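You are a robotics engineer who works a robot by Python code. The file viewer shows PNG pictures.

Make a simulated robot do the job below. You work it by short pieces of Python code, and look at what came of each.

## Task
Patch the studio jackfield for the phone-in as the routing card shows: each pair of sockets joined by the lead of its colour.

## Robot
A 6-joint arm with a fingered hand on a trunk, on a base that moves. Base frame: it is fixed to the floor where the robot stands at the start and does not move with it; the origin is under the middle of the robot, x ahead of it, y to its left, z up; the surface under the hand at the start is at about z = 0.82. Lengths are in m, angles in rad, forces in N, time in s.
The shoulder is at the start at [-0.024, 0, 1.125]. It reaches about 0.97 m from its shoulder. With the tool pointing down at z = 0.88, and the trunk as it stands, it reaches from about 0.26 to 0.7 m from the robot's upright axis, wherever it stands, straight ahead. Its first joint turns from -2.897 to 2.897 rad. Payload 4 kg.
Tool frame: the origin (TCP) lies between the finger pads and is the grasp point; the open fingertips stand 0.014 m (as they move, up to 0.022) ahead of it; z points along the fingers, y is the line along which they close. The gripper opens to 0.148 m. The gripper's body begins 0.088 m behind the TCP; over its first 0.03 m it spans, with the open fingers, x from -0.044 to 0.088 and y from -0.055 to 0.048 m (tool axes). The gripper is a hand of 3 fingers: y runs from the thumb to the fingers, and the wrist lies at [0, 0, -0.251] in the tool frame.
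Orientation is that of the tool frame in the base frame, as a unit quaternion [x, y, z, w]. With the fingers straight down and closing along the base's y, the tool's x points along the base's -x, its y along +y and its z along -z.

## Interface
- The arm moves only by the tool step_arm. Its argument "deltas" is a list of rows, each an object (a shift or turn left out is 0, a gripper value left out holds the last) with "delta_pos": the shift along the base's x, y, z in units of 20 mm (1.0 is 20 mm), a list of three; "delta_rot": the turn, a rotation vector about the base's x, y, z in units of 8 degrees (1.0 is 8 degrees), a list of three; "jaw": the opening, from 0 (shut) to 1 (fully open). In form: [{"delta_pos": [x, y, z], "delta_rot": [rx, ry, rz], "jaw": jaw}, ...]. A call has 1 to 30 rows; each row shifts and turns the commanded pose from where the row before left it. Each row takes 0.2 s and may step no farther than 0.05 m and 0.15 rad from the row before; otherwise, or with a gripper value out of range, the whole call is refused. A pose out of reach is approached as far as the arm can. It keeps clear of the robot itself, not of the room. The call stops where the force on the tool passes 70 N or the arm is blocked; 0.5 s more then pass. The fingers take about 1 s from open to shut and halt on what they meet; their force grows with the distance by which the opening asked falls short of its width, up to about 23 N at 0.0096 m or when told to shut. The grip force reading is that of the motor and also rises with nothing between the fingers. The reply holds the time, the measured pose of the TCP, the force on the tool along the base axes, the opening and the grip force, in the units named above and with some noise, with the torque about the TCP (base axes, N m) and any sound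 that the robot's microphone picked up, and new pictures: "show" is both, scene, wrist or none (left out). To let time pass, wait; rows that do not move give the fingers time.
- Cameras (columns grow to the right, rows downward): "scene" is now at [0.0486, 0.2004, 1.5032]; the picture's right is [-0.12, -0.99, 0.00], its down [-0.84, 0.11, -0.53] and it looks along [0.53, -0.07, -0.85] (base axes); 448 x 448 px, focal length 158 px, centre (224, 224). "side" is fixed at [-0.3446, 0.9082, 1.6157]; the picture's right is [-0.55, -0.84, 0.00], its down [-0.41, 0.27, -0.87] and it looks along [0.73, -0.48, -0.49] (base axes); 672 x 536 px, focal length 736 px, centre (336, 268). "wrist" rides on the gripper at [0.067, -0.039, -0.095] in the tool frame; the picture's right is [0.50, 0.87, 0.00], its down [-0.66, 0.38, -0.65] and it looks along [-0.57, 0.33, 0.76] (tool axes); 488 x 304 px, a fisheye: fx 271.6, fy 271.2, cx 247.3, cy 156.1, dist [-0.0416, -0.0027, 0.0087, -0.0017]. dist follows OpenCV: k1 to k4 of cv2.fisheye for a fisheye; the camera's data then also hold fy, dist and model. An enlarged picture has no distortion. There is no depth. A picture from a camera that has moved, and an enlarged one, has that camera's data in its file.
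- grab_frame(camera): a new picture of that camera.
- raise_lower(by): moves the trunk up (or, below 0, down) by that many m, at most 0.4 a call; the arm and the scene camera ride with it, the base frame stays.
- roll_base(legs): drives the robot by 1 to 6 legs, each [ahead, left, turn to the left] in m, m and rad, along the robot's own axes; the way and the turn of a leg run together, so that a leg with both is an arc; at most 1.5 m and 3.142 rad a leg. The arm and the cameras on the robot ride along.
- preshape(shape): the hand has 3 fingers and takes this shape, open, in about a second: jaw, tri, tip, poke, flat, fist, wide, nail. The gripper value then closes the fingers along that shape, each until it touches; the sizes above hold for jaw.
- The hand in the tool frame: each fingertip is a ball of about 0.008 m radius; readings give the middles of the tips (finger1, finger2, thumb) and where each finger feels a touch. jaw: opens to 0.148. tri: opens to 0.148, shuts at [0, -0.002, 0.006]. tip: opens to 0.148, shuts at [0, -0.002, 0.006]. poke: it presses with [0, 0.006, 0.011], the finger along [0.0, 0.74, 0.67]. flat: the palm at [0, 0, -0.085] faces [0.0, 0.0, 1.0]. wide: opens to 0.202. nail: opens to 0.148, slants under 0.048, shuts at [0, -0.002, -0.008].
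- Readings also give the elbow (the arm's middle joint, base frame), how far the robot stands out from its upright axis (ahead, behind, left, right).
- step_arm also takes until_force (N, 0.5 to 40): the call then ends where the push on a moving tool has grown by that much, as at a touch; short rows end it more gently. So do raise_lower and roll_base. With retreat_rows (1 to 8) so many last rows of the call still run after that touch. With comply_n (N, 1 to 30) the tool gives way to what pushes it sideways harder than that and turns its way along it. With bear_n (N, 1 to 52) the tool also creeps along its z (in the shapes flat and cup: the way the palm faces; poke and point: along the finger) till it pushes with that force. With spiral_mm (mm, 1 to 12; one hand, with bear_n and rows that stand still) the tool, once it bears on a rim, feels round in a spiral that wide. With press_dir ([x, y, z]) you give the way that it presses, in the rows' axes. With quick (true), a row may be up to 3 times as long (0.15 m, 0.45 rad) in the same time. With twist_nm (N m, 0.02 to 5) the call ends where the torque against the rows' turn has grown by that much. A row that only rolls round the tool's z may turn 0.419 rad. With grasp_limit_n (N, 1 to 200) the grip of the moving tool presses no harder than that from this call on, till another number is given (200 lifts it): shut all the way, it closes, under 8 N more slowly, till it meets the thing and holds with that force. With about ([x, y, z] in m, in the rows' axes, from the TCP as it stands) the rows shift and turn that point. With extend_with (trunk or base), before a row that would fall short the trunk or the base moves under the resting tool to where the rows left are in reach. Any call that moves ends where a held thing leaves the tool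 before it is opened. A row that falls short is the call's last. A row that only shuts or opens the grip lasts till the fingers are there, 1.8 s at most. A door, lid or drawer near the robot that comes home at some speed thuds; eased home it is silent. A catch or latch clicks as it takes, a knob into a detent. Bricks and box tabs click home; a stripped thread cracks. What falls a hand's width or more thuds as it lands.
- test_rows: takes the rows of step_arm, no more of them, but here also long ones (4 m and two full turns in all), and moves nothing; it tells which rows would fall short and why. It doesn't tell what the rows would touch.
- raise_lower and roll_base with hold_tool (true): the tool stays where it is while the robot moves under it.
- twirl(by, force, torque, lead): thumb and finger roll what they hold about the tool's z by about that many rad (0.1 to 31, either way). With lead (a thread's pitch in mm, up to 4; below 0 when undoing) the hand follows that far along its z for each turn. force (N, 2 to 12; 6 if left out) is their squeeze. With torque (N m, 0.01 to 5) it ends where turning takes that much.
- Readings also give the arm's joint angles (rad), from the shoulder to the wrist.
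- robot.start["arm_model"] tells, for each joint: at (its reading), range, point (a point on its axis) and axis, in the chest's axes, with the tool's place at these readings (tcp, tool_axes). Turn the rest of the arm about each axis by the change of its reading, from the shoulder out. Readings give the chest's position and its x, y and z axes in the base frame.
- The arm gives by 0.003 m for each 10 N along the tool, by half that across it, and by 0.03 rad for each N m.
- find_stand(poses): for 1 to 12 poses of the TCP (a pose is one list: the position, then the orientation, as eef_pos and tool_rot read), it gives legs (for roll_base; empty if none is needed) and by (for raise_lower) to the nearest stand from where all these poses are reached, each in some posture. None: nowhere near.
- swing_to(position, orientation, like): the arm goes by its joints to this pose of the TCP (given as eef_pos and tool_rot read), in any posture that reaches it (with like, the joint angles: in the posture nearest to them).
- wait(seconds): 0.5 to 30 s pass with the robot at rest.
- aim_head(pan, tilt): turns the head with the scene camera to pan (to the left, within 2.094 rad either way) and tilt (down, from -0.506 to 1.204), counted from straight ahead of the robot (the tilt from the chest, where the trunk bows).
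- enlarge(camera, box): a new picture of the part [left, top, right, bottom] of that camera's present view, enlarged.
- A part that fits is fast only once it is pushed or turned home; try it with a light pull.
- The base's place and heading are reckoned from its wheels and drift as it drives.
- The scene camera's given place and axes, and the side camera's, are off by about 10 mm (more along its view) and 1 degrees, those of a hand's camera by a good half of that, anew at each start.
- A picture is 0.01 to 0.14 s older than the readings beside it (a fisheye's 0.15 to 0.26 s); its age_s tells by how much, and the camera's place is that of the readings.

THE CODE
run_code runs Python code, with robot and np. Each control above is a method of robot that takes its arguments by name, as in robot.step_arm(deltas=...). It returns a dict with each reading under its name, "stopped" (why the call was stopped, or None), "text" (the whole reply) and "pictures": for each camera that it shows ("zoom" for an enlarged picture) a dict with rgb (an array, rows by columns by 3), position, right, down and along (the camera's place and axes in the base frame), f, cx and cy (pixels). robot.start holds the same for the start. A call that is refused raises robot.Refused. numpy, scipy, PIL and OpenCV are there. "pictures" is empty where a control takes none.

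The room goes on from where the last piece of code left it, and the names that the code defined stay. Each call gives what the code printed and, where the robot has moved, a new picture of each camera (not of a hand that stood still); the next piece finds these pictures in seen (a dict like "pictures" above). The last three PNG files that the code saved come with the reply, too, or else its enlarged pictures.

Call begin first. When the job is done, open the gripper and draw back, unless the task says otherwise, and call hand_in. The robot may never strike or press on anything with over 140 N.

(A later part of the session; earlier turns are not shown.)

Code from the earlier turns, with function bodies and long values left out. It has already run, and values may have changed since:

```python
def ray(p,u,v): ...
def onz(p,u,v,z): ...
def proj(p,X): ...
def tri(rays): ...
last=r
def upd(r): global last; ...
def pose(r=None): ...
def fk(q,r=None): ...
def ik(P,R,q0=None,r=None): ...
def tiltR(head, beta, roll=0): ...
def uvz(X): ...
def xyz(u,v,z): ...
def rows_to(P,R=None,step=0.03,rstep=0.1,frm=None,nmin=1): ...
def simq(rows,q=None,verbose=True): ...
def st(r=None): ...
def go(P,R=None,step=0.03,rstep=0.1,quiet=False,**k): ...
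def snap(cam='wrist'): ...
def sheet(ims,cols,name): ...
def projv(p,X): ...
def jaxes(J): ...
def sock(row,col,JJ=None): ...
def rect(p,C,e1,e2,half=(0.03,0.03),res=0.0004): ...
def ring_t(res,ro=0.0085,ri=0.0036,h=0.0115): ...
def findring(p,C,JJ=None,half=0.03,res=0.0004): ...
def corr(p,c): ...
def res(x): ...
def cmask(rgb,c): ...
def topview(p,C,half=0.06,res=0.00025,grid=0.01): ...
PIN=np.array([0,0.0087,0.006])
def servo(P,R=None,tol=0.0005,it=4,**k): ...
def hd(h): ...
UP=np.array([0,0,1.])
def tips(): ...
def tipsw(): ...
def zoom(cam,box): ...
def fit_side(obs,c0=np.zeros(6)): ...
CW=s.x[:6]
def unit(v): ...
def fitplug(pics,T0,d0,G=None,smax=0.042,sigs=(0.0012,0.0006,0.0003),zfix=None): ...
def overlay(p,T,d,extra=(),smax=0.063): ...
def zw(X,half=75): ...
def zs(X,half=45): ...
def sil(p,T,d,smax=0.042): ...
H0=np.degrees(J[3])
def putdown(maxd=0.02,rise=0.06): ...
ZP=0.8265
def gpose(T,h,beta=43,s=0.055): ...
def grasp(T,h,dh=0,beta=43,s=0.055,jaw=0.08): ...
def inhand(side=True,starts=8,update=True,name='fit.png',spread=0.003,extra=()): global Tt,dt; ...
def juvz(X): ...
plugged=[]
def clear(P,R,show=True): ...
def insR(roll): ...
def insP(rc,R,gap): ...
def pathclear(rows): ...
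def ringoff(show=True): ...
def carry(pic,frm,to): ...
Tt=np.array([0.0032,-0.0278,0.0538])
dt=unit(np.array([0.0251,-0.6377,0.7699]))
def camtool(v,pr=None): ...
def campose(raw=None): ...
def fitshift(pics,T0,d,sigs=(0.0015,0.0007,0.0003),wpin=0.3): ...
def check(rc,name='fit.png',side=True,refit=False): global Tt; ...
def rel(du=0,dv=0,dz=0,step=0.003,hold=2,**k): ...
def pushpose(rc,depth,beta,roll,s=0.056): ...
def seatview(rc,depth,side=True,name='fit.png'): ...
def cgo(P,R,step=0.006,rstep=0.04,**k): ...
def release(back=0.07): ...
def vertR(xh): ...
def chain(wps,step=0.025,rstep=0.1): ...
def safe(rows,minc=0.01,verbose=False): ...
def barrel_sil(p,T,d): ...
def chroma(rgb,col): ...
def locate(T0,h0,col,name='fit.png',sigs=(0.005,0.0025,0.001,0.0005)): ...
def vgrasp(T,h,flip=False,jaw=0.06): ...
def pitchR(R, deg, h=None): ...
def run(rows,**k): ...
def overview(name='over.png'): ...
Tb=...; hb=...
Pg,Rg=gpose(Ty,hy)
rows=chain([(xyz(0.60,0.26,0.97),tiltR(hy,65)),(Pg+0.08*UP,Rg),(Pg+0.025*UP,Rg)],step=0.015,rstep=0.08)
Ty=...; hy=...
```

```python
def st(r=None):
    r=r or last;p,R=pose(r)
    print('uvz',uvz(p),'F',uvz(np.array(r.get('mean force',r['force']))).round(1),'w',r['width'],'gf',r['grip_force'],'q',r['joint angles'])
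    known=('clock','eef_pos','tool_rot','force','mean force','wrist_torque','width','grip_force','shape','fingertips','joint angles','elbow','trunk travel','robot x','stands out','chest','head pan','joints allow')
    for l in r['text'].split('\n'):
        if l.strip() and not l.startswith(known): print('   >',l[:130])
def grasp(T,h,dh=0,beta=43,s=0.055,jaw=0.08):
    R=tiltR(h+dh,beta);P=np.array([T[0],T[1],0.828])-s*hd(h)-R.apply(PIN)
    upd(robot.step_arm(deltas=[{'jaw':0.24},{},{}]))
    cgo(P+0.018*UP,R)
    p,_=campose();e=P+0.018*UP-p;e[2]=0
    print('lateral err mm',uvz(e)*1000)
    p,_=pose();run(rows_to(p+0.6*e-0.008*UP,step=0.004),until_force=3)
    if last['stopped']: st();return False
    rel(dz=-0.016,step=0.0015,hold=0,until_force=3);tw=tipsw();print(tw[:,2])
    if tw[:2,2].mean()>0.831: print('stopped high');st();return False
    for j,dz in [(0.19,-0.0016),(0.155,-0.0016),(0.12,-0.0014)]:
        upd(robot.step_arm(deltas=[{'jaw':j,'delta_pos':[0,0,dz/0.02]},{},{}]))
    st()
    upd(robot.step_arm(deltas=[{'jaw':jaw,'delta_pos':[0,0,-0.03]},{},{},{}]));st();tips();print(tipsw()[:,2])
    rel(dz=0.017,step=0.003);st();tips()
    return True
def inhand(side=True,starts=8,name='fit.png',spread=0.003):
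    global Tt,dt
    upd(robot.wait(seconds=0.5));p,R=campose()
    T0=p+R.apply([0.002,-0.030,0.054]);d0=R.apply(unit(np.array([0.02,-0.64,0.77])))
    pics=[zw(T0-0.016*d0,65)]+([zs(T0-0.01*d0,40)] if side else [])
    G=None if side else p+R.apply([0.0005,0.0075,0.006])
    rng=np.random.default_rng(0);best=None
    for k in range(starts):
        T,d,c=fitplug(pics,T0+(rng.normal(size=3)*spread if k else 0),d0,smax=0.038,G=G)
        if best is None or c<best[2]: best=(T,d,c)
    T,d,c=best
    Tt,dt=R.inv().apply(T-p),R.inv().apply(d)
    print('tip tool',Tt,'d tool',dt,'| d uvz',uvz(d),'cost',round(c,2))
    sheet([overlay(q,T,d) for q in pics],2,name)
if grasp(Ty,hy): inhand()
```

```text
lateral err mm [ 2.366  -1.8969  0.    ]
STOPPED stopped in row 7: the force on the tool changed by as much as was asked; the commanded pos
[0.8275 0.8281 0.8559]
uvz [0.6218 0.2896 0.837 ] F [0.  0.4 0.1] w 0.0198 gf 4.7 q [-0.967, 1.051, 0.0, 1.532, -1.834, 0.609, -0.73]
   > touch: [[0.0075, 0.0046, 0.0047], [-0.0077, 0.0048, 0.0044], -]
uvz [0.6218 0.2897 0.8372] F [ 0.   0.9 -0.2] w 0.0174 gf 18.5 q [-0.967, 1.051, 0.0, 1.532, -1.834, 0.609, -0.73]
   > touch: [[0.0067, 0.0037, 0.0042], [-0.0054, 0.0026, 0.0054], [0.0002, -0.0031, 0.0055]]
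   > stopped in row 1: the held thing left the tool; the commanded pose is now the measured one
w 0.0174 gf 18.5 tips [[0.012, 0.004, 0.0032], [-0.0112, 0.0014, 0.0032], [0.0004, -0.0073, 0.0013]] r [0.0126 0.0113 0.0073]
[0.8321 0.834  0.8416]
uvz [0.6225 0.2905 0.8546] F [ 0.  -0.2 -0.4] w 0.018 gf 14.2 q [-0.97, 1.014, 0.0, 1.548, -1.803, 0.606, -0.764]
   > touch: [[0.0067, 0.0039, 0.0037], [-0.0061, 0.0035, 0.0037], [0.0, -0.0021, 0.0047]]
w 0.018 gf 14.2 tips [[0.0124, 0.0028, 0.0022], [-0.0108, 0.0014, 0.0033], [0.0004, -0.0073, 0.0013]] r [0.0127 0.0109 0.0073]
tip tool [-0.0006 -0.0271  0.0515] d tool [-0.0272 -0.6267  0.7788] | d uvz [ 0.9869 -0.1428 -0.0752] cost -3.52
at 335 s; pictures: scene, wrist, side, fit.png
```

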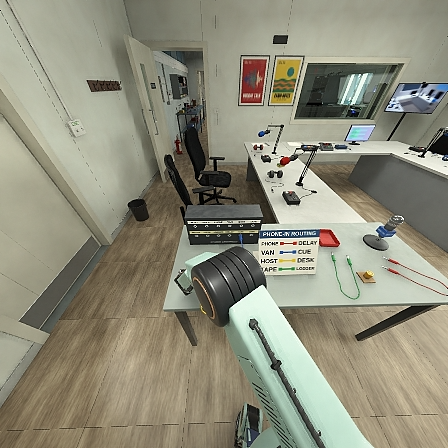

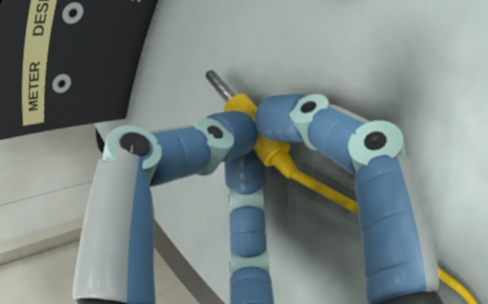

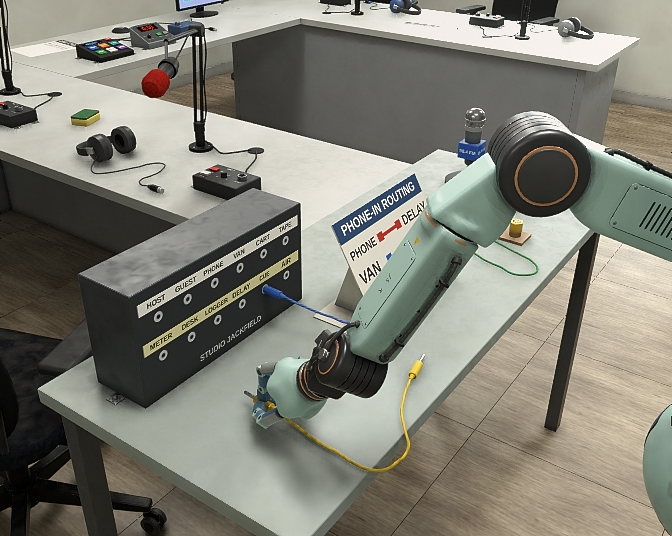

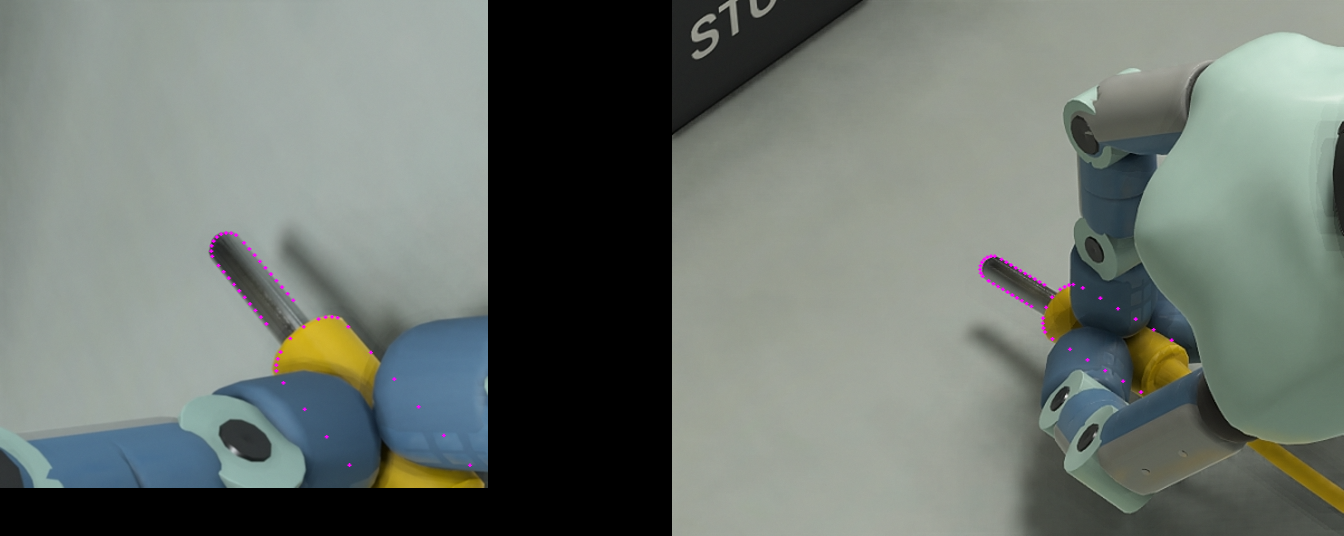

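```python
RC=(1,2);ROLL=-5
R=insR(ROLL);P1=insP(RC,R,0.07);P2=insP(RC,R,0.012)
rows=chain([(P1,R),(P2,R)],step=0.008,rstep=0.04)
if safe(rows):
    run(rows+[{}]);st();tips()
    e,dl=check(RC,refit=True)
```

```text
path clearance {'table': (0.025, 'f1t'), 'card': (0.169, 'cam'), 'box': (0.048, 'thd'), (1, 5): (0.144, 'f1k')}
ik err 0.0 min|q5| 0.5 end q [-0.86  1.05  0.    1.28 -1.73  0.5  -1.17]
uvz [0.7247 0.2788 0.9083] F [1.  0.1 0.3] w 0.0169 gf 13.7 q [-0.864, 1.045, 0.0, 1.29, -1.733, 0.499, -1.166]
   > touch: [[0.0071, 0.0043, 0.0035], [-0.006, 0.0027, 0.0036], [0.0, -0.0012, 0.0028]]
w 0.0169 gf 13.7 tips [[0.0124, 0.0028, 0.0022], [-0.0108, 0.0014, 0.0033], [-0.0002, -0.0062, 0.0016]] r [0.0127 0.0109 0.0062]
rings [(0, 1), (0, 2), (1, 2)] hand offset mm [-0.89  0.6  -0.54] rms px 0.08
refit shift mm [ 0.3286 -0.0675 -0.3688]
Tt [-0.0005 -0.027   0.052 ]
tip-socket mm [-13.6  -0.2  -1.8] d [1.    0.001 0.001]
at 340 s; pictures: scene, wrist, side, fit.png
```

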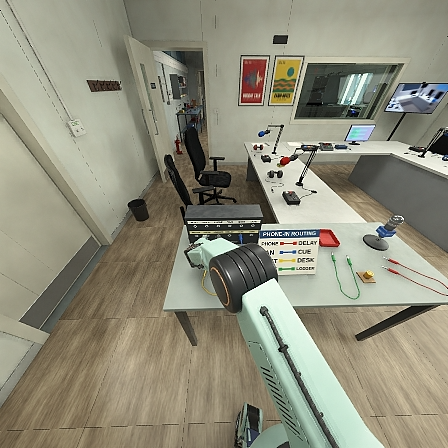

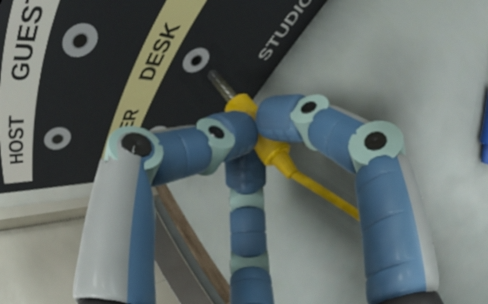

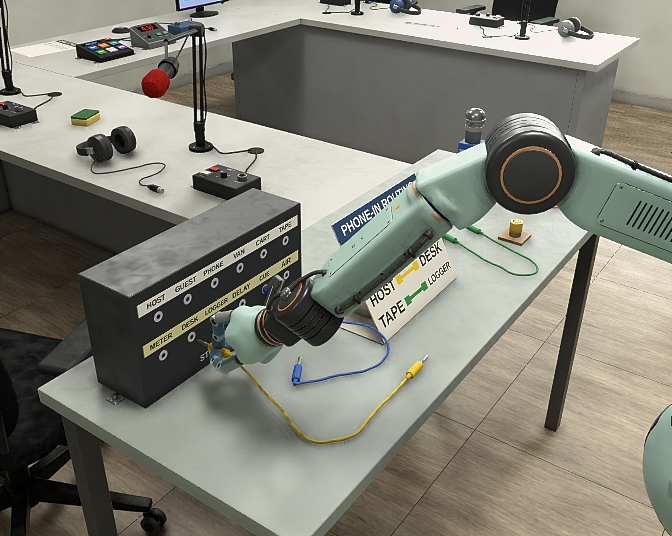

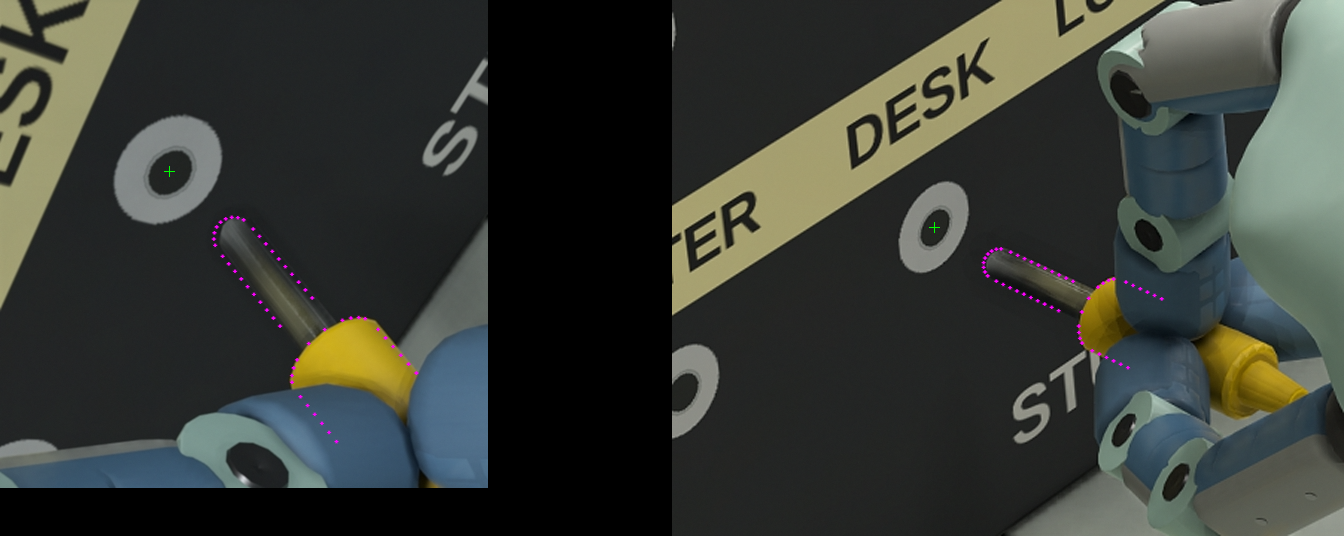

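```python
def enter(rc,e,side=True,depth=0.018):
    E=uvz(e);rel(-0.005-E[0],-E[1],-E[2])
    e,dl=check(rc,side=side);E=uvz(e)
    if np.hypot(E[1],E[2])>0.0007:
        rel(0,-0.8*E[1],-0.8*E[2]);e,dl=check(rc,side=side);E=uvz(e)
    if np.hypot(E[1],E[2])>0.0016: print('not aligned');return e,dl
    rel(0.010-E[0],step=0.0012,until_force=3.5);st()
    e,dl=check(rc,side=side);E=uvz(e)
    if last['stopped'] or E[0]<0.007: return e,dl
    rel(depth+0.0005-E[0],-0.5*E[1],-0.5*E[2],step=0.0012,until_force=3.5);st();tips()
    return check(rc,side=side)
e,dl=enter(RC,e)
```

```text
rings [(0, 1), (0, 2), (1, 2)] hand offset mm [ 0.2   0.06 -0.7 ] rms px 0.09
tip-socket mm [-5.1 -0.1  0. ] d [ 1. -0. -0.]
uvz [0.7482 0.2781 0.9089] F [-0.7 -0.1 -0.3] w 0.0165 gf 13.6 q [-0.846, 1.091, 0.0, 1.175, -1.618, 0.478, -1.309]
   > touch: [[0.0065, 0.0036, 0.004], [-0.0059, 0.003, 0.0049], [0.001, -0.0012, 0.0041]]
rings [(0, 1), (0, 2)] hand offset mm [ 0.85 -0.53 -1.31] rms px 0.05
tip-socket mm [10.3 -0.3  0. ] d [1.    0.001 0.   ]
STOPPED stopped in row 5: the force on the tool changed by as much as was asked; the commanded pos
uvz [0.7495 0.279  0.9094] F [ 0.1  0.4 -0.2] w 0.0176 gf 13.8 q [-0.845, 1.098, 0.0, 1.159, -1.6, 0.476, -1.332]
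   > touch: [[0.0065, 0.0041, 0.004], [-0.0055, 0.0036, 0.0052], [-0.0005, -0.0014, 0.0044]]
   > stopped in row 5: the force on the tool changed by as much as was asked; the commanded pose now lies on the row's line, as far alo
w 0.0176 gf 13.8 tips [[0.0118, 0.003, 0.0031], [-0.0107, 0.0033, 0.0025], [-0.0002, -0.005, 0.0002]] r [0.0122 0.0112 0.005 ]
rings [(0, 1), (0, 2)] hand offset mm [-1.19  1.74 -0.97] rms px 0.04
tip-socket mm [13.7 -0.4  0.2] d [1.    0.    0.001]
at 348 s; pictures: scene, wrist, side, fit.png
```

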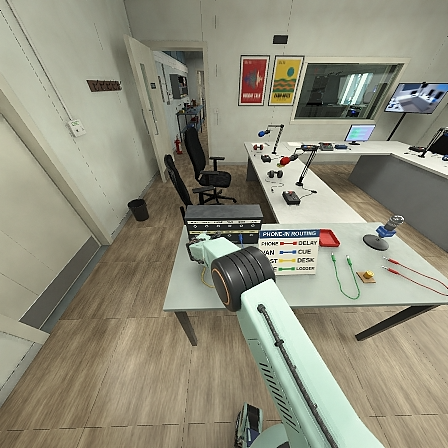

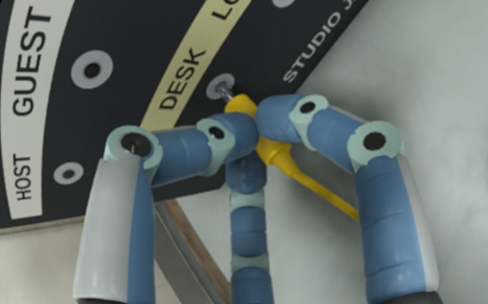

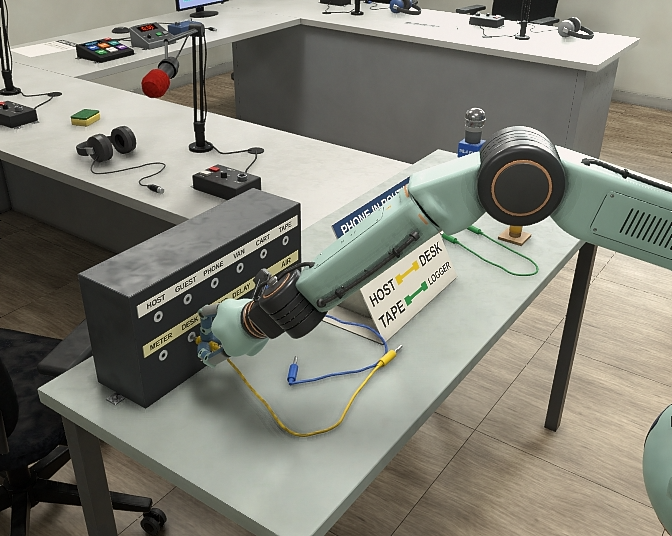

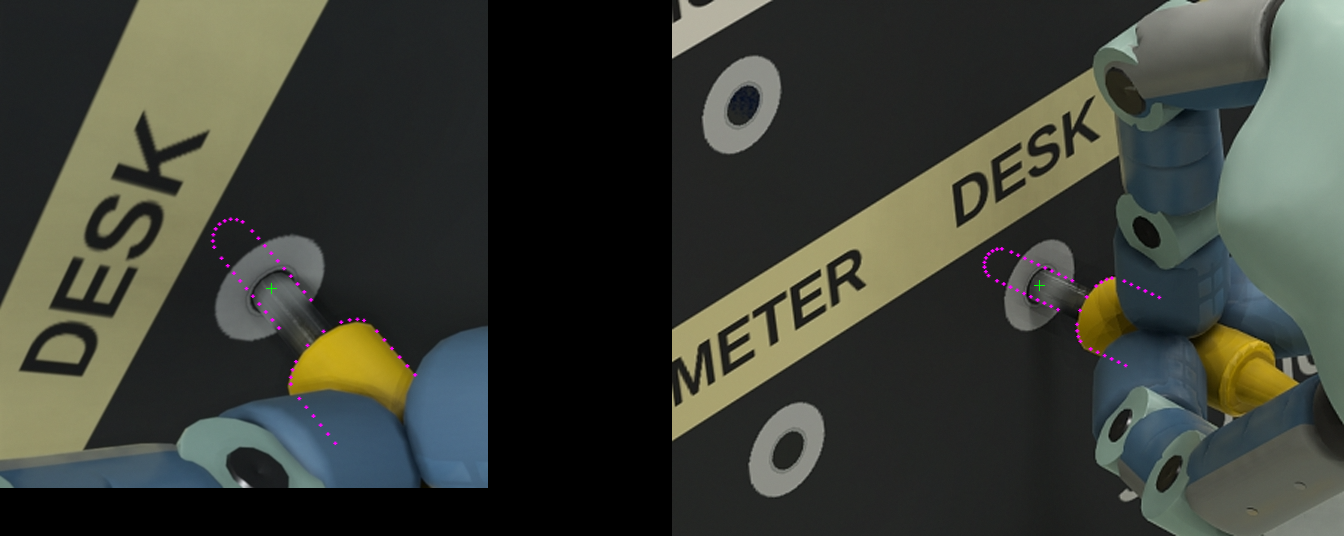

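```python
rel(0.006,step=0.001,until_force=7);st();tips()
e,dl=check(RC)
```

```text
uvz [0.7555 0.2783 0.9097] F [-3.1  0.1 -0.4] w 0.0171 gf 14.0 q [-0.84, 1.11, 0.0, 1.131, -1.573, 0.473, -1.367]
   > touch: [[0.0066, 0.0037, 0.0033], [-0.0062, 0.0038, 0.0053], [0.0005, -0.001, 0.004]]
w 0.0171 gf 14.0 tips [[0.0118, 0.003, 0.0031], [-0.0107, 0.0033, 0.0025], [-0.0002, -0.005, 0.0002]] r [0.0122 0.0112 0.005 ]
rings [(0, 1), (0, 2)] hand offset mm [-0.3   0.74 -0.92] rms px 0.04
tip-socket mm [18.6 -0.3 -0.1] d [ 1.     0.002 -0.   ]
at 350 s; pictures: scene, wrist, side, fit.png
```

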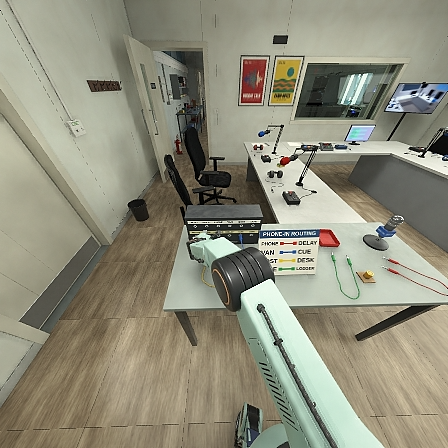

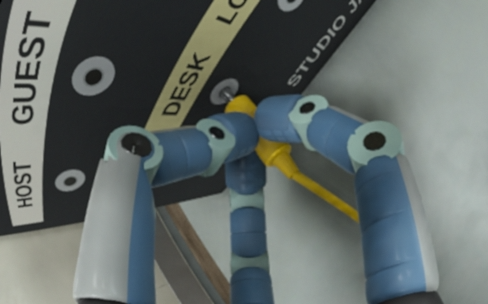

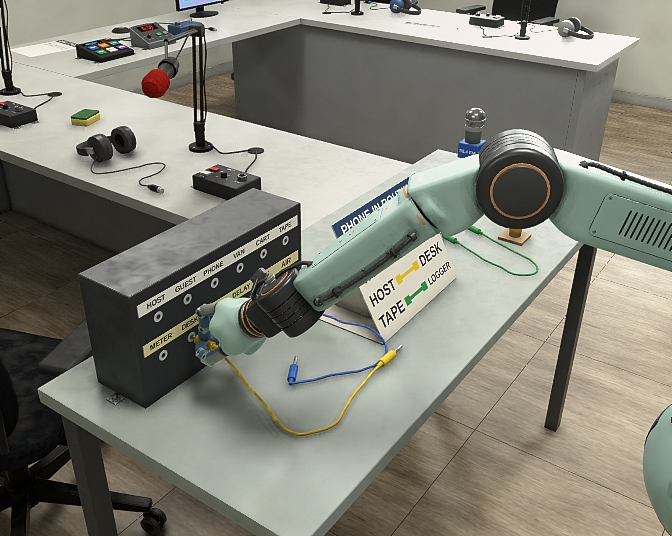

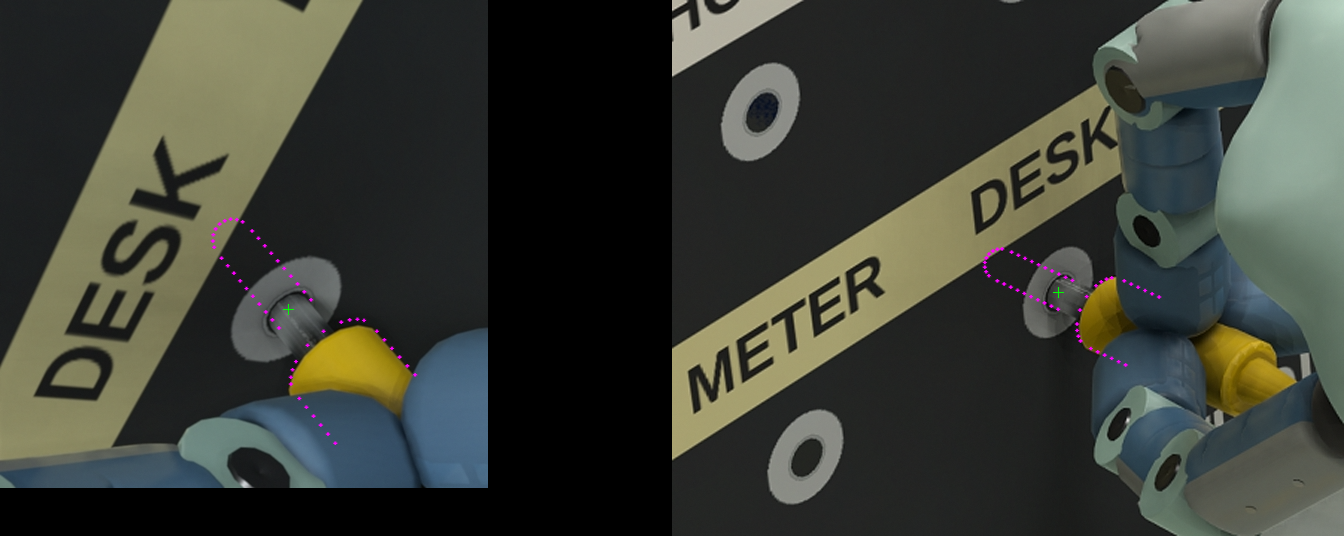

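```python
def regrip(rc,depth,beta,roll,s=0.058,side=True):
    upd(robot.step_arm(deltas=[{'jaw':0.25},{},{},{}]))
    dl=ringoff()
    P,R=pushpose(rc,depth,beta,roll,s);P=P-0.0003*UP;clear(P,R)
    cgo(P-dl,R,until_force=5)
    dl=ringoff();p,_=campose();E=uvz(p+dl-P);print('err',E*1000)
    if np.linalg.norm(E)>0.001: rel(*(-0.8*E))
    upd(robot.step_arm(deltas=[{'jaw':0.17},{},{}]))
    upd(robot.step_arm(deltas=[{'jaw':0.05},{},{},{}]));st();tips()
    return seatview(rc,depth,side=side)
def home(rc,side=True,nmax=7):
    snapped=False
    for i in range(nmax):
        rel(0.004,step=0.001,until_force=10);F=uvz(np.array(last.get('mean force',last['force'])));st()
        if 'snap' in last['text'] or 'click' in last['text']: snapped=True;break
        if F[0]<-18 or (last['stopped'] and 'left the tool' in last['stopped']): break
    if snapped:
        rel(0.0025,step=0.001,until_force=7);print('after snap',uvz(np.array(last.get('mean force',last['force']))).round(1))
        k=0
        for i in range(9):
            rel(-0.0015,step=0.001,hold=3);k+=1;F=uvz(np.array(last.get('mean force',last['force'])))
            if 'heard' in last['text']: st()
            if F[0]>2.5 or last['stopped']: break
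        print('pull',F.round(1),'after',k)
        rel(0.004,step=0.001);st()
    seatview(rc,0.030,side=side);return snapped
regrip(RC,0.018,32,-10)
ok=home(RC);print(ok)
```

```text
rings [(0, 2), (1, 1)] hand offset mm [-0.01  1.22 -0.26] rms px 0.24
{'table': (0.059, 'f2d'), 'card': (0.174, 'cam'), 'box': (0.026, 'tht'), (1, 5): (0.133, 'f1k')}
rings [(0, 1), (0, 2)] hand offset mm [-0.3   0.65 -0.2 ] rms px 0.19
err [-0.7756  0.7258  0.1395]
uvz [0.7516 0.2782 0.9031] F [1.  0.5 1.1] w 0.014 gf 16.1 q [-0.857, 1.133, 0.0, 1.199, -1.929, 0.571, -1.086]
   > touch: [[0.0072, 0.0046, 0.0038], [-0.0062, 0.0042, 0.0054], [0.0007, -0.0103, 0.0081]]
w 0.014 gf 16.1 tips [[0.0121, 0.0059, 0.0058], [-0.0113, 0.006, 0.005], [0.0006, -0.0143, 0.005]] r [0.0135 0.0128 0.0143]
rings [(0, 1), (0, 2)] hand offset mm [-0.71  0.72 -0.07] rms px 0.03
uvz [0.7526 0.278  0.9034] F [-3.6  0.7  1.3] w 0.0138 gf 15.4 q [-0.855, 1.134, 0.0, 1.194, -1.92, 0.565, -1.098]
   > touch: [[0.007, 0.0049, 0.0044], [-0.0066, 0.0048, 0.004], [0.0009, -0.0092, 0.0071]]
uvz [0.7537 0.2776 0.9032] F [-7.2  0.7  2.5] w 0.0142 gf 16.1 q [-0.853, 1.14, 0.0, 1.182, -1.913, 0.562, -1.108]
   > touch: [[0.0068, 0.0051, 0.0043], [-0.0058, 0.0053, 0.0047], [0.0012, -0.0088, 0.0085]]
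uvz [0.7601 0.279  0.9043] F [-9.7  1.3  1.8] w 0.0145 gf 16.1 q [-0.852, 1.148, 0.0, 1.157, -1.892, 0.555, -1.134]
   > touch: [[0.0063, 0.0059, 0.0041], [-0.0059, 0.0044, 0.0039], [0.0008, -0.009, 0.0072]]
uvz [0.761  0.2773 0.9029] F [-8.4  1.   2.9] w 0.0149 gf 16.9 q [-0.848, 1.157, 0.0, 1.141, -1.883, 0.552, -1.147]
   > touch: [[0.0071, 0.0059, 0.004], [-0.0061, 0.0054, 0.0034], [0.0014, -0.0095, 0.0068]]
uvz [0.7676 0.2779 0.9022] F [-9.2  0.7  3.5] w 0.0149 gf 17.3 q [-0.846, 1.166, 0.0, 1.117, -1.861, 0.546, -1.175]
   > touch: [[0.0065, 0.0057, 0.004], [-0.0052, 0.0054, 0.0043], [0.0005, -0.0089, 0.007]]
   > heard: snap
after snap [-14.9  -0.3   3.5]
pull [4.3 3.  2.2] after 6
uvz [0.7672 0.2782 0.9049] F [-2.9  1.7  3.1] w 0.0139 gf 16.5 q [-0.846, 1.162, 0.0, 1.126, -1.874, 0.548, -1.159]
   > touch: [[0.0083, 0.0046, 0.0036], [-0.0056, 0.0051, 0.0036], [0.0008, -0.0094, 0.0081]]
rings [(0, 1), (0, 2)] hand offset mm [-1.69  0.46 -0.41] rms px 0.07
True
at 376 s; pictures: scene, wrist, side, fit.png
```

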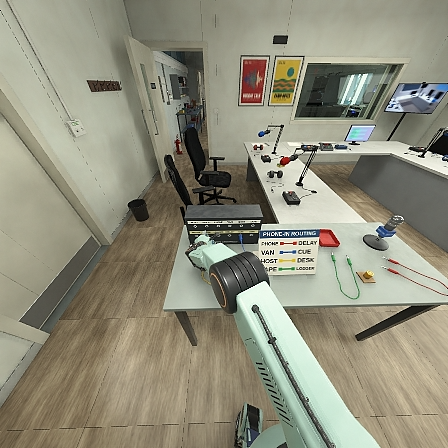

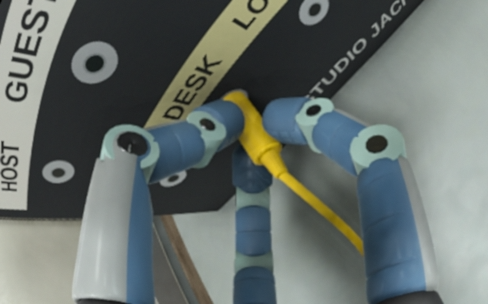

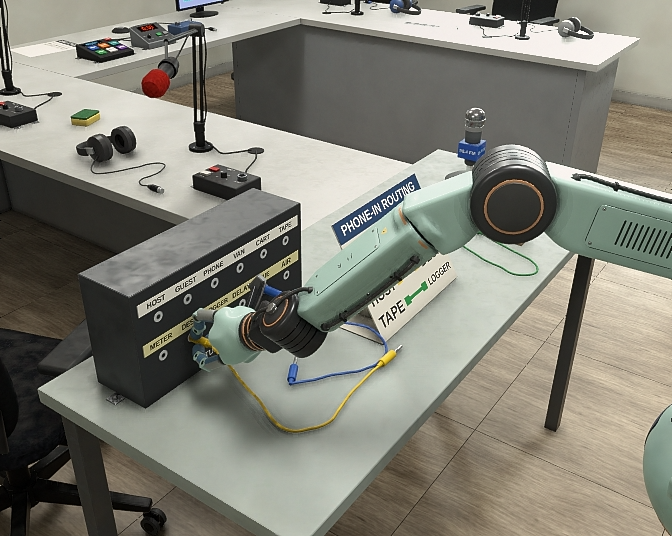

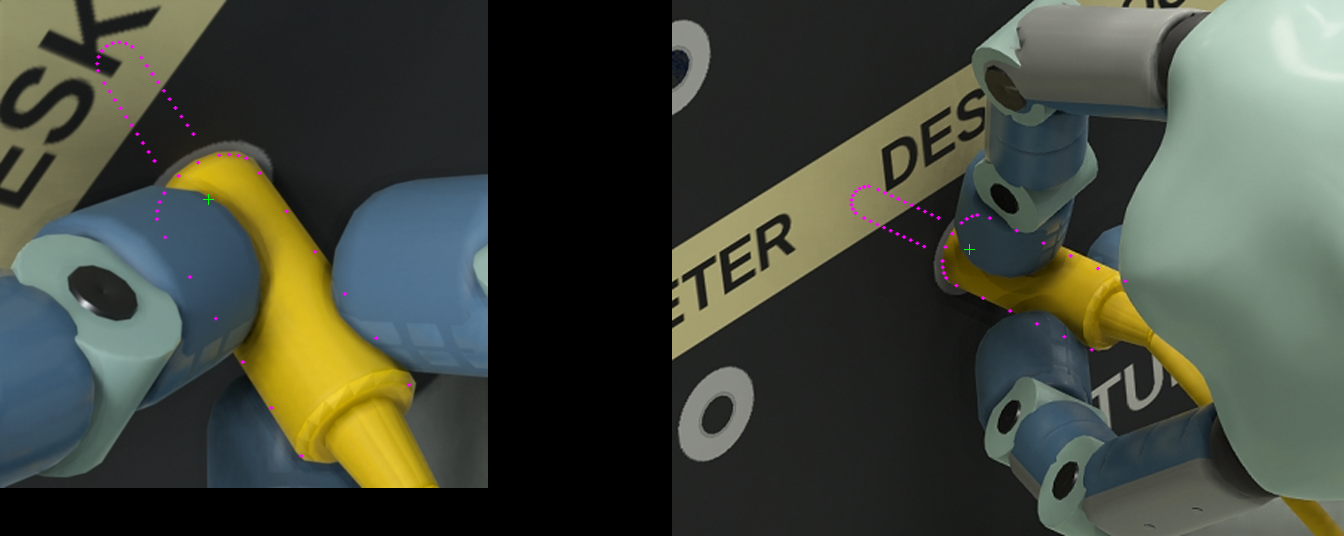

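```python
release();plugged.append((1,2));seatview((1,2),0.030)
go(xyz(0.60,0.20,1.10),tiltR(H0-35,50,0))
overview()
```

```text
uvz [0.7621 0.2771 0.9028] F [ 0.2 -0.1 -0.3] w 0.0391 gf 0.1 q [-0.848, 1.154, 0.0, 1.145, -1.883, 0.552, -1.147]
uvz [0.7185 0.2847 0.9558] F [-0.8 -0.6  0.3] w 0.0386 gf 0.0 q [-0.902, 0.974, 0.0, 1.374, -1.895, 0.607, -1.093]
rings [(0, 2), (1, 1), (1, 3)] hand offset mm [0.87 0.42 0.01] rms px 0.39
uvz [0.5992 0.2034 1.0996] F [0.2 1.  0. ] w 0.0386 gf 0.0 q [-0.941, 0.557, 0.0, 1.515, -0.932, 0.939, -1.421]
   err mm [-2.0236  2.8258 -0.4   ] rot err deg 0.5
at 384 s; pictures: scene, wrist, side, fit.png, over.png
```

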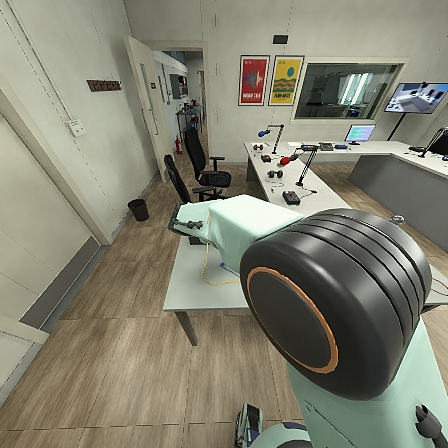

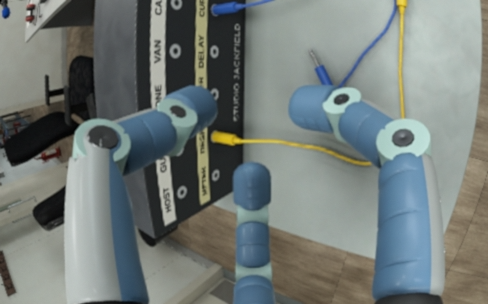

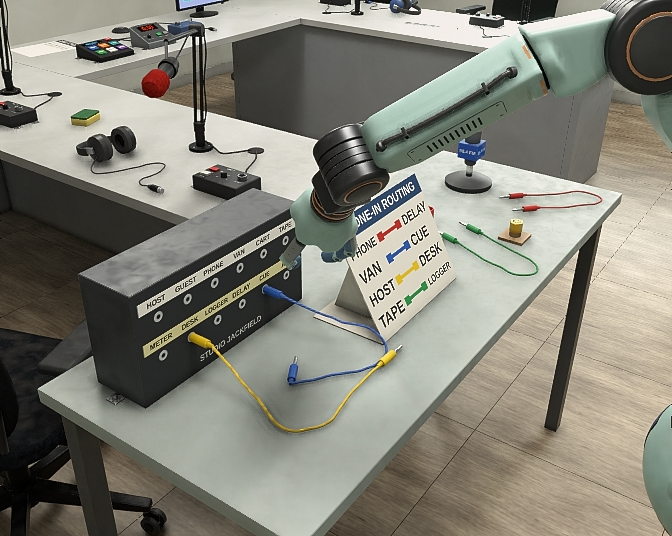

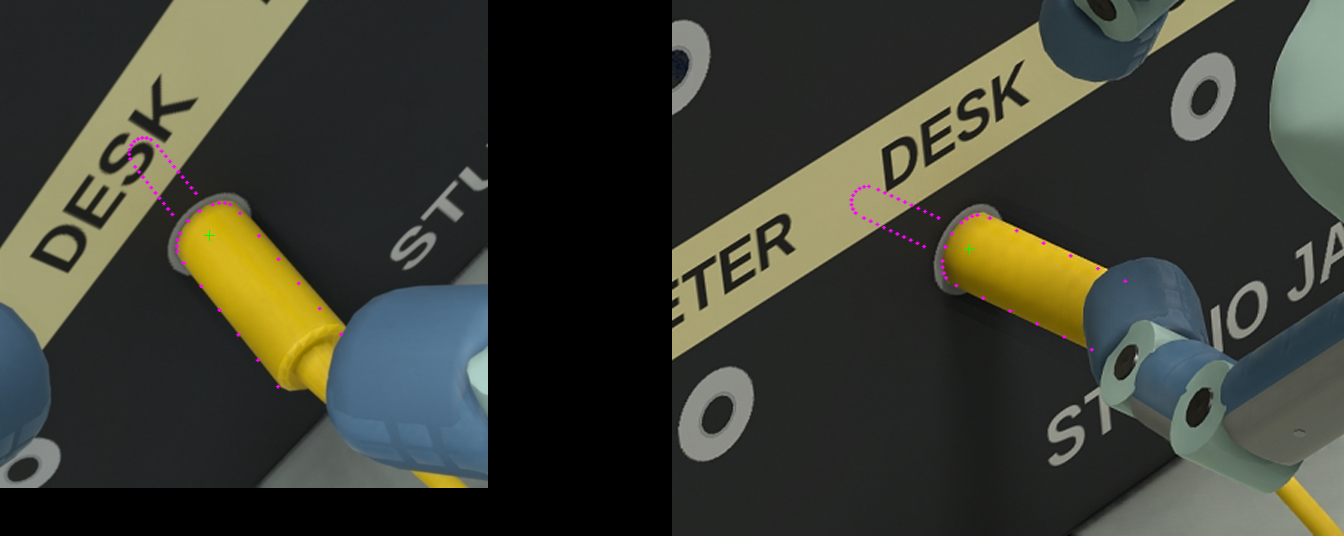

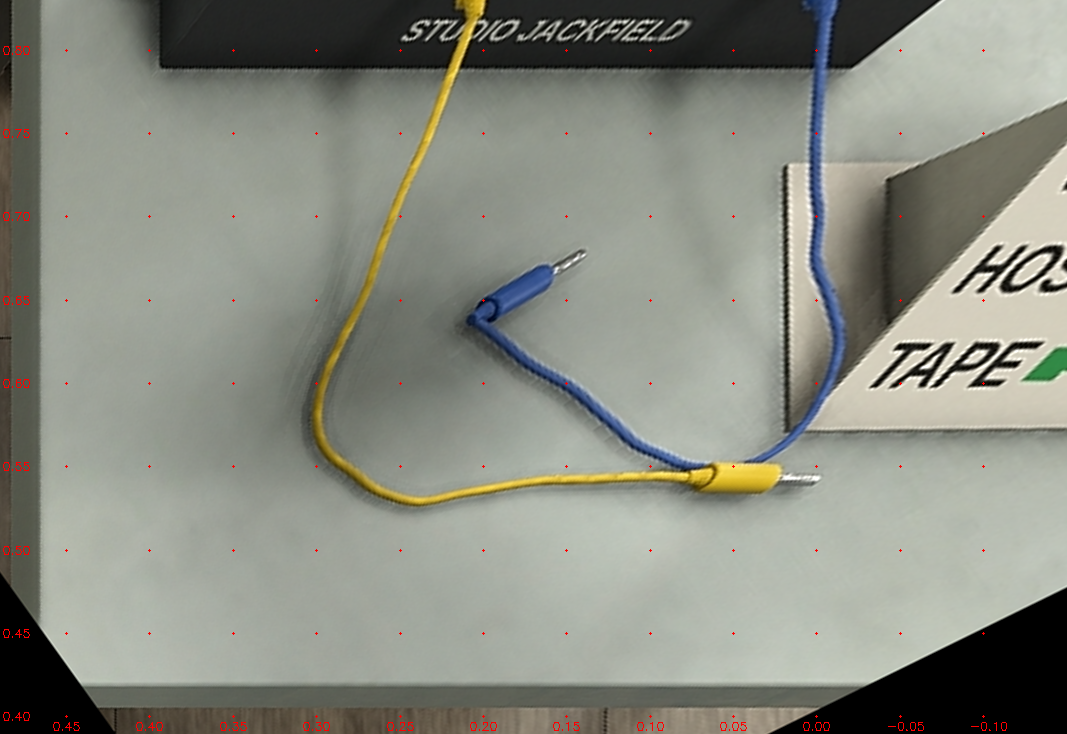

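```python
Rc=vertR(H0+92)
rows=chain([(xyz(0.55,0.17,1.0),vertR(H0+180)),(xyz(0.541,0.145,0.95),Rc),(xyz(0.541,0.145,0.875),Rc)],step=0.02)
if safe(rows):
    run(rows+[{'jaw':0.2},{},{}]);st()
    w=corr(snap(),CW);sheet([topview(w,xyz(0.541,0.11,0.822),0.1,0.0004)],1,'top.png');print(tipsw())
```

```text
path clearance {'table': (0.043, 'tht'), 'card': (0.08, 'f2k'), 'box': (0.183, 'f2k'), (1, 5): (0.143, 'f2k'), (1, 2): (0.167, 'f1k')}
ik err 0.0 min|q5| 0.71 end q [-0.62  0.82  0.    1.54 -0.08  0.71  0.27]
uvz [0.542  0.1422 0.8776] F [-0.2  0.1 -0.1] w 0.0282 gf 0.1 q [-0.618, 0.815, 0.0, 1.534, -0.079, 0.719, 0.255]
[[0.5522 0.1622 0.8717]
 [0.5539 0.1232 0.8718]
 [0.5191 0.1414 0.8711]]
at 393 s; pictures: scene, wrist, side, top.png
```

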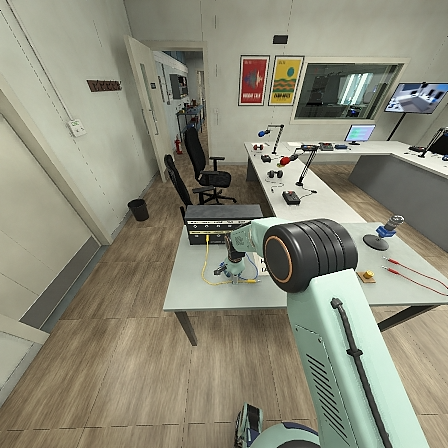

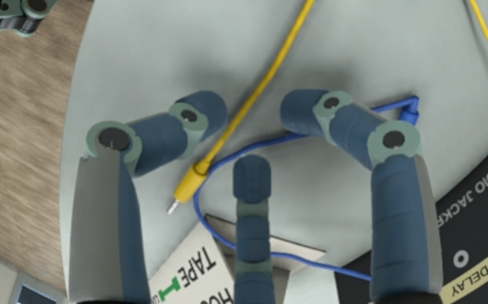

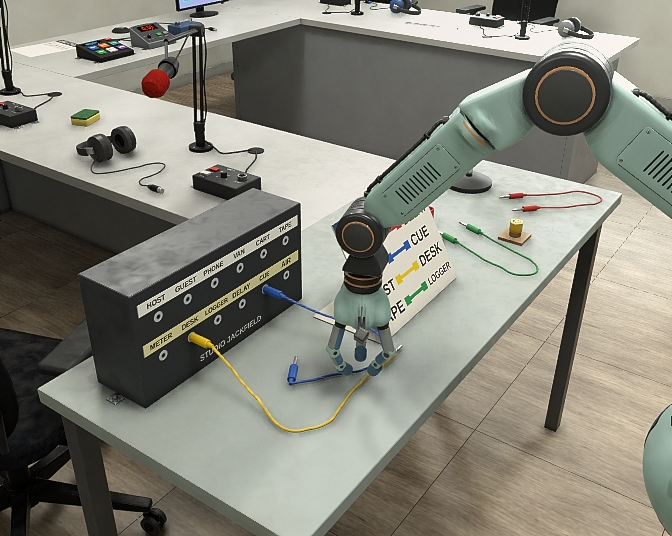

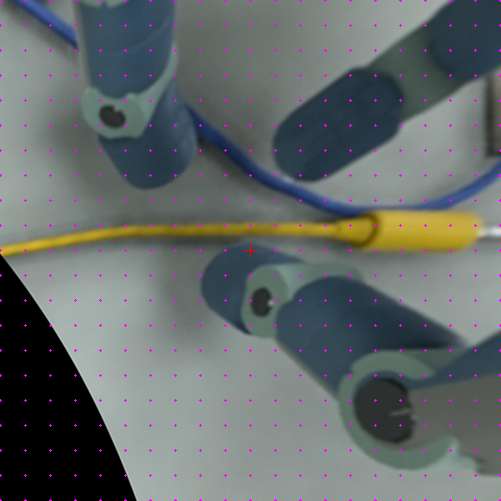

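```python
cgo(xyz(0.551,0.145,0.85),vertR(H0+90))
rel(dz=-0.02,step=0.0015,hold=0,until_force=2.5);print(tipsw())
upd(robot.step_arm(deltas=[{'jaw':0.0},{},{},{},{}],grasp_limit_n=7));st();tips()
rel(dz=0.002,hold=1)
rel(-0.04,0.045,0,step=0.004);st()
overview()
```

```text
STOPPED stopped in row 12: the force on the tool changed by as much as was asked; the commanded po
[[0.5625 0.1639 0.8295]
 [0.5622 0.1257 0.829 ]
 [0.5299 0.1453 0.8295]]
uvz [0.5517 0.1445 0.8379] F [ 0.2 -0.4  2.4] w 0.0 gf 7.0 q [-0.616, 0.908, 0.0, 1.482, -0.086, 0.674, 0.309]
w 0.0 gf 7.0 tips [[0.0074, 0.0039, 0.0064], [-0.006, 0.0038, 0.0077], [0.0008, -0.0015, 0.0075]] r [0.0084 0.0071 0.0017]
uvz [0.5107 0.1896 0.8384] F [ 1.  -1.6  4.5] w 0.0 gf 7.1 q [-0.712, 0.864, 0.0, 1.6, -0.108, 0.606, 0.426]
at 404 s; pictures: scene, wrist, side, over.png
```

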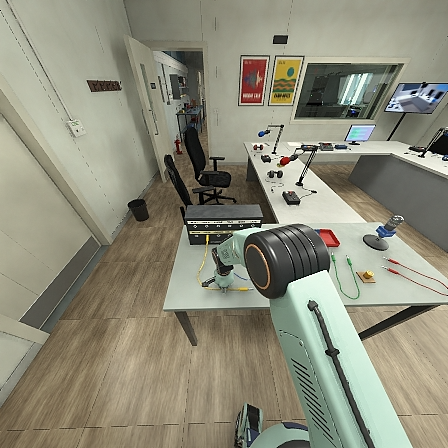

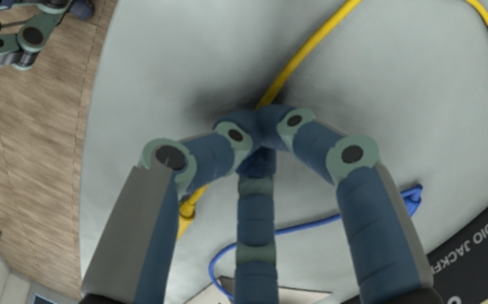

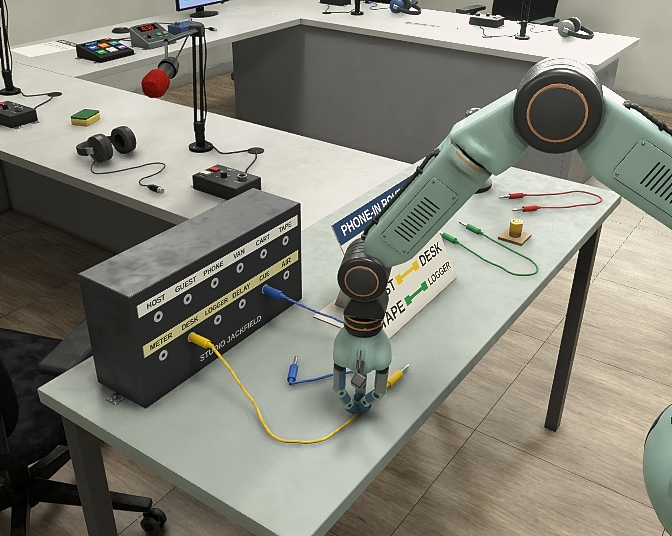

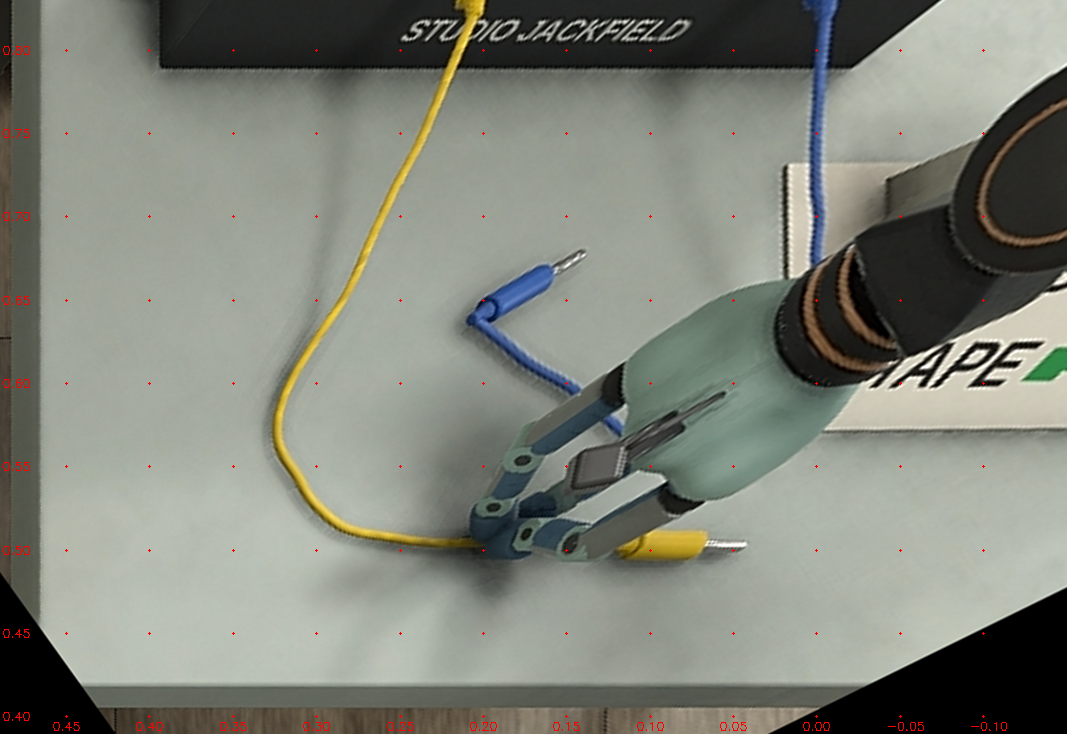

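```python
upd(robot.step_arm(deltas=[{'jaw':0.24,'delta_pos':[0,0,0.1]},{},{}],grasp_limit_n=200))
rel(dz=0.07,step=0.015)
Ty,hy=xyz(0.504,0.040,ZP),H0-89
Pg,Rg=gpose(Ty,hy)
rows=chain([(xyz(0.505,0.12,0.95),vertR(H0+180)),(Pg+0.09*UP,Rg),(Pg+0.025*UP,Rg)],step=0.015,rstep=0.08)
if safe(rows,verbose=True):
    run(rows+[{}]);st();Ty,hy=locate(Ty,hy,'yellow')
```

```text
path clearance {'table': (0.028, 'f1t'), 'card': (0.089, 'f2t'), 'box': (0.224, 'f2k'), (1, 5): (0.172, 'f2k'), (1, 2): (0.19, 'f1k')}
[[-0.7159  0.7262  0.      1.6278 -0.096   0.7177  0.3332  0.    ]
 [-0.681   0.6848  0.      1.6591 -0.0892  0.7257 -0.1791  0.    ]
 [-0.6451  0.6455  0.      1.6848 -0.0824  0.7379 -0.6924  0.    ]
 [-0.6085  0.6083  0.      1.7053 -0.0764  0.7539 -1.2059  0.    ]
 [-0.742   0.6997  0.      1.6277 -0.5126  0.95   -0.8656  0.    ]
 [-0.8606  0.9036  0.      1.4854 -0.816   1.2878 -0.6059  0.    ]
 [-0.8529  1.0352  0.      1.4375 -0.8407  1.2274 -0.5447  0.    ]]
ik err 0.0 min|q5| 0.72 end q [-0.85  1.04  0.    1.44 -0.84  1.23 -0.54]
uvz [0.5047 0.0935 0.8661] F [-0.2  0.1  0.2] w 0.0345 gf 0.0 q [-0.852, 1.031, 0.0, 1.431, -0.84, 1.234, -0.552]
plug tip uvz [0.504  0.04   0.8265] rel heading -89.0 cost 0.0
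at 415 s; pictures: scene, wrist, side, fit.png
```

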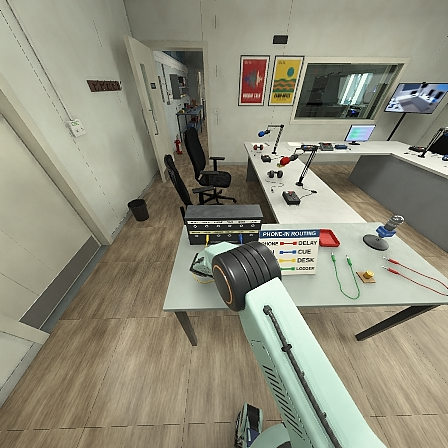

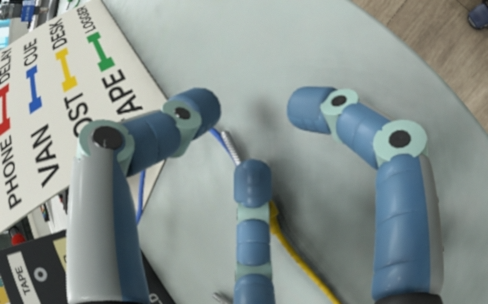

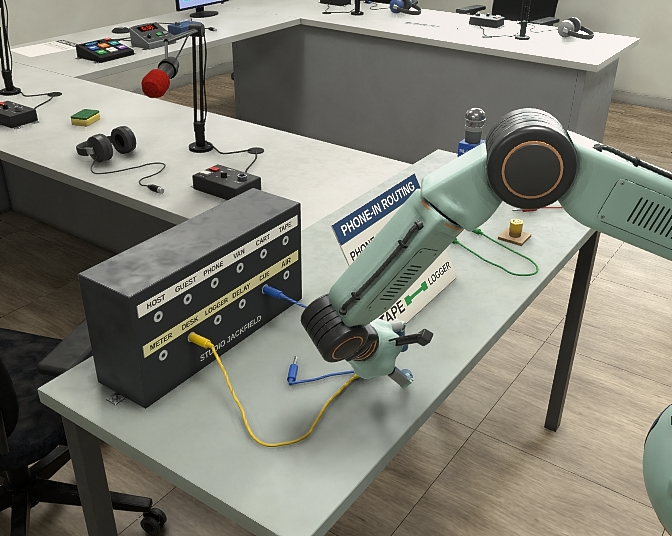

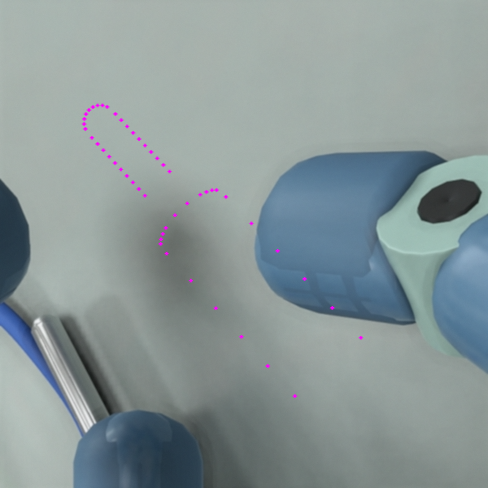

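```python
go(xyz(0.535,0.135,0.90),tiltR(H0-75,45),step=0.012,rstep=0.06)
upd(robot.step_arm(deltas=[{'jaw':0.5},{},{}]))
w=corr(snap(),CW);sheet([topview(w,xyz(0.55,0.11,ZP),0.08,0.00025)],1,'top.png')
```

```text
uvz [0.5342 0.1342 0.9013] F [ 0.7 -0.3 -0.5] w 0.0345 gf 0.0 q [-0.911, 0.96, 0.0, 1.449, -0.92, 1.173, -0.698]
   err mm [-0.4368 -1.045   1.3   ] rot err deg 0.35
at 418 s; pictures: scene, wrist, side, top.png
```

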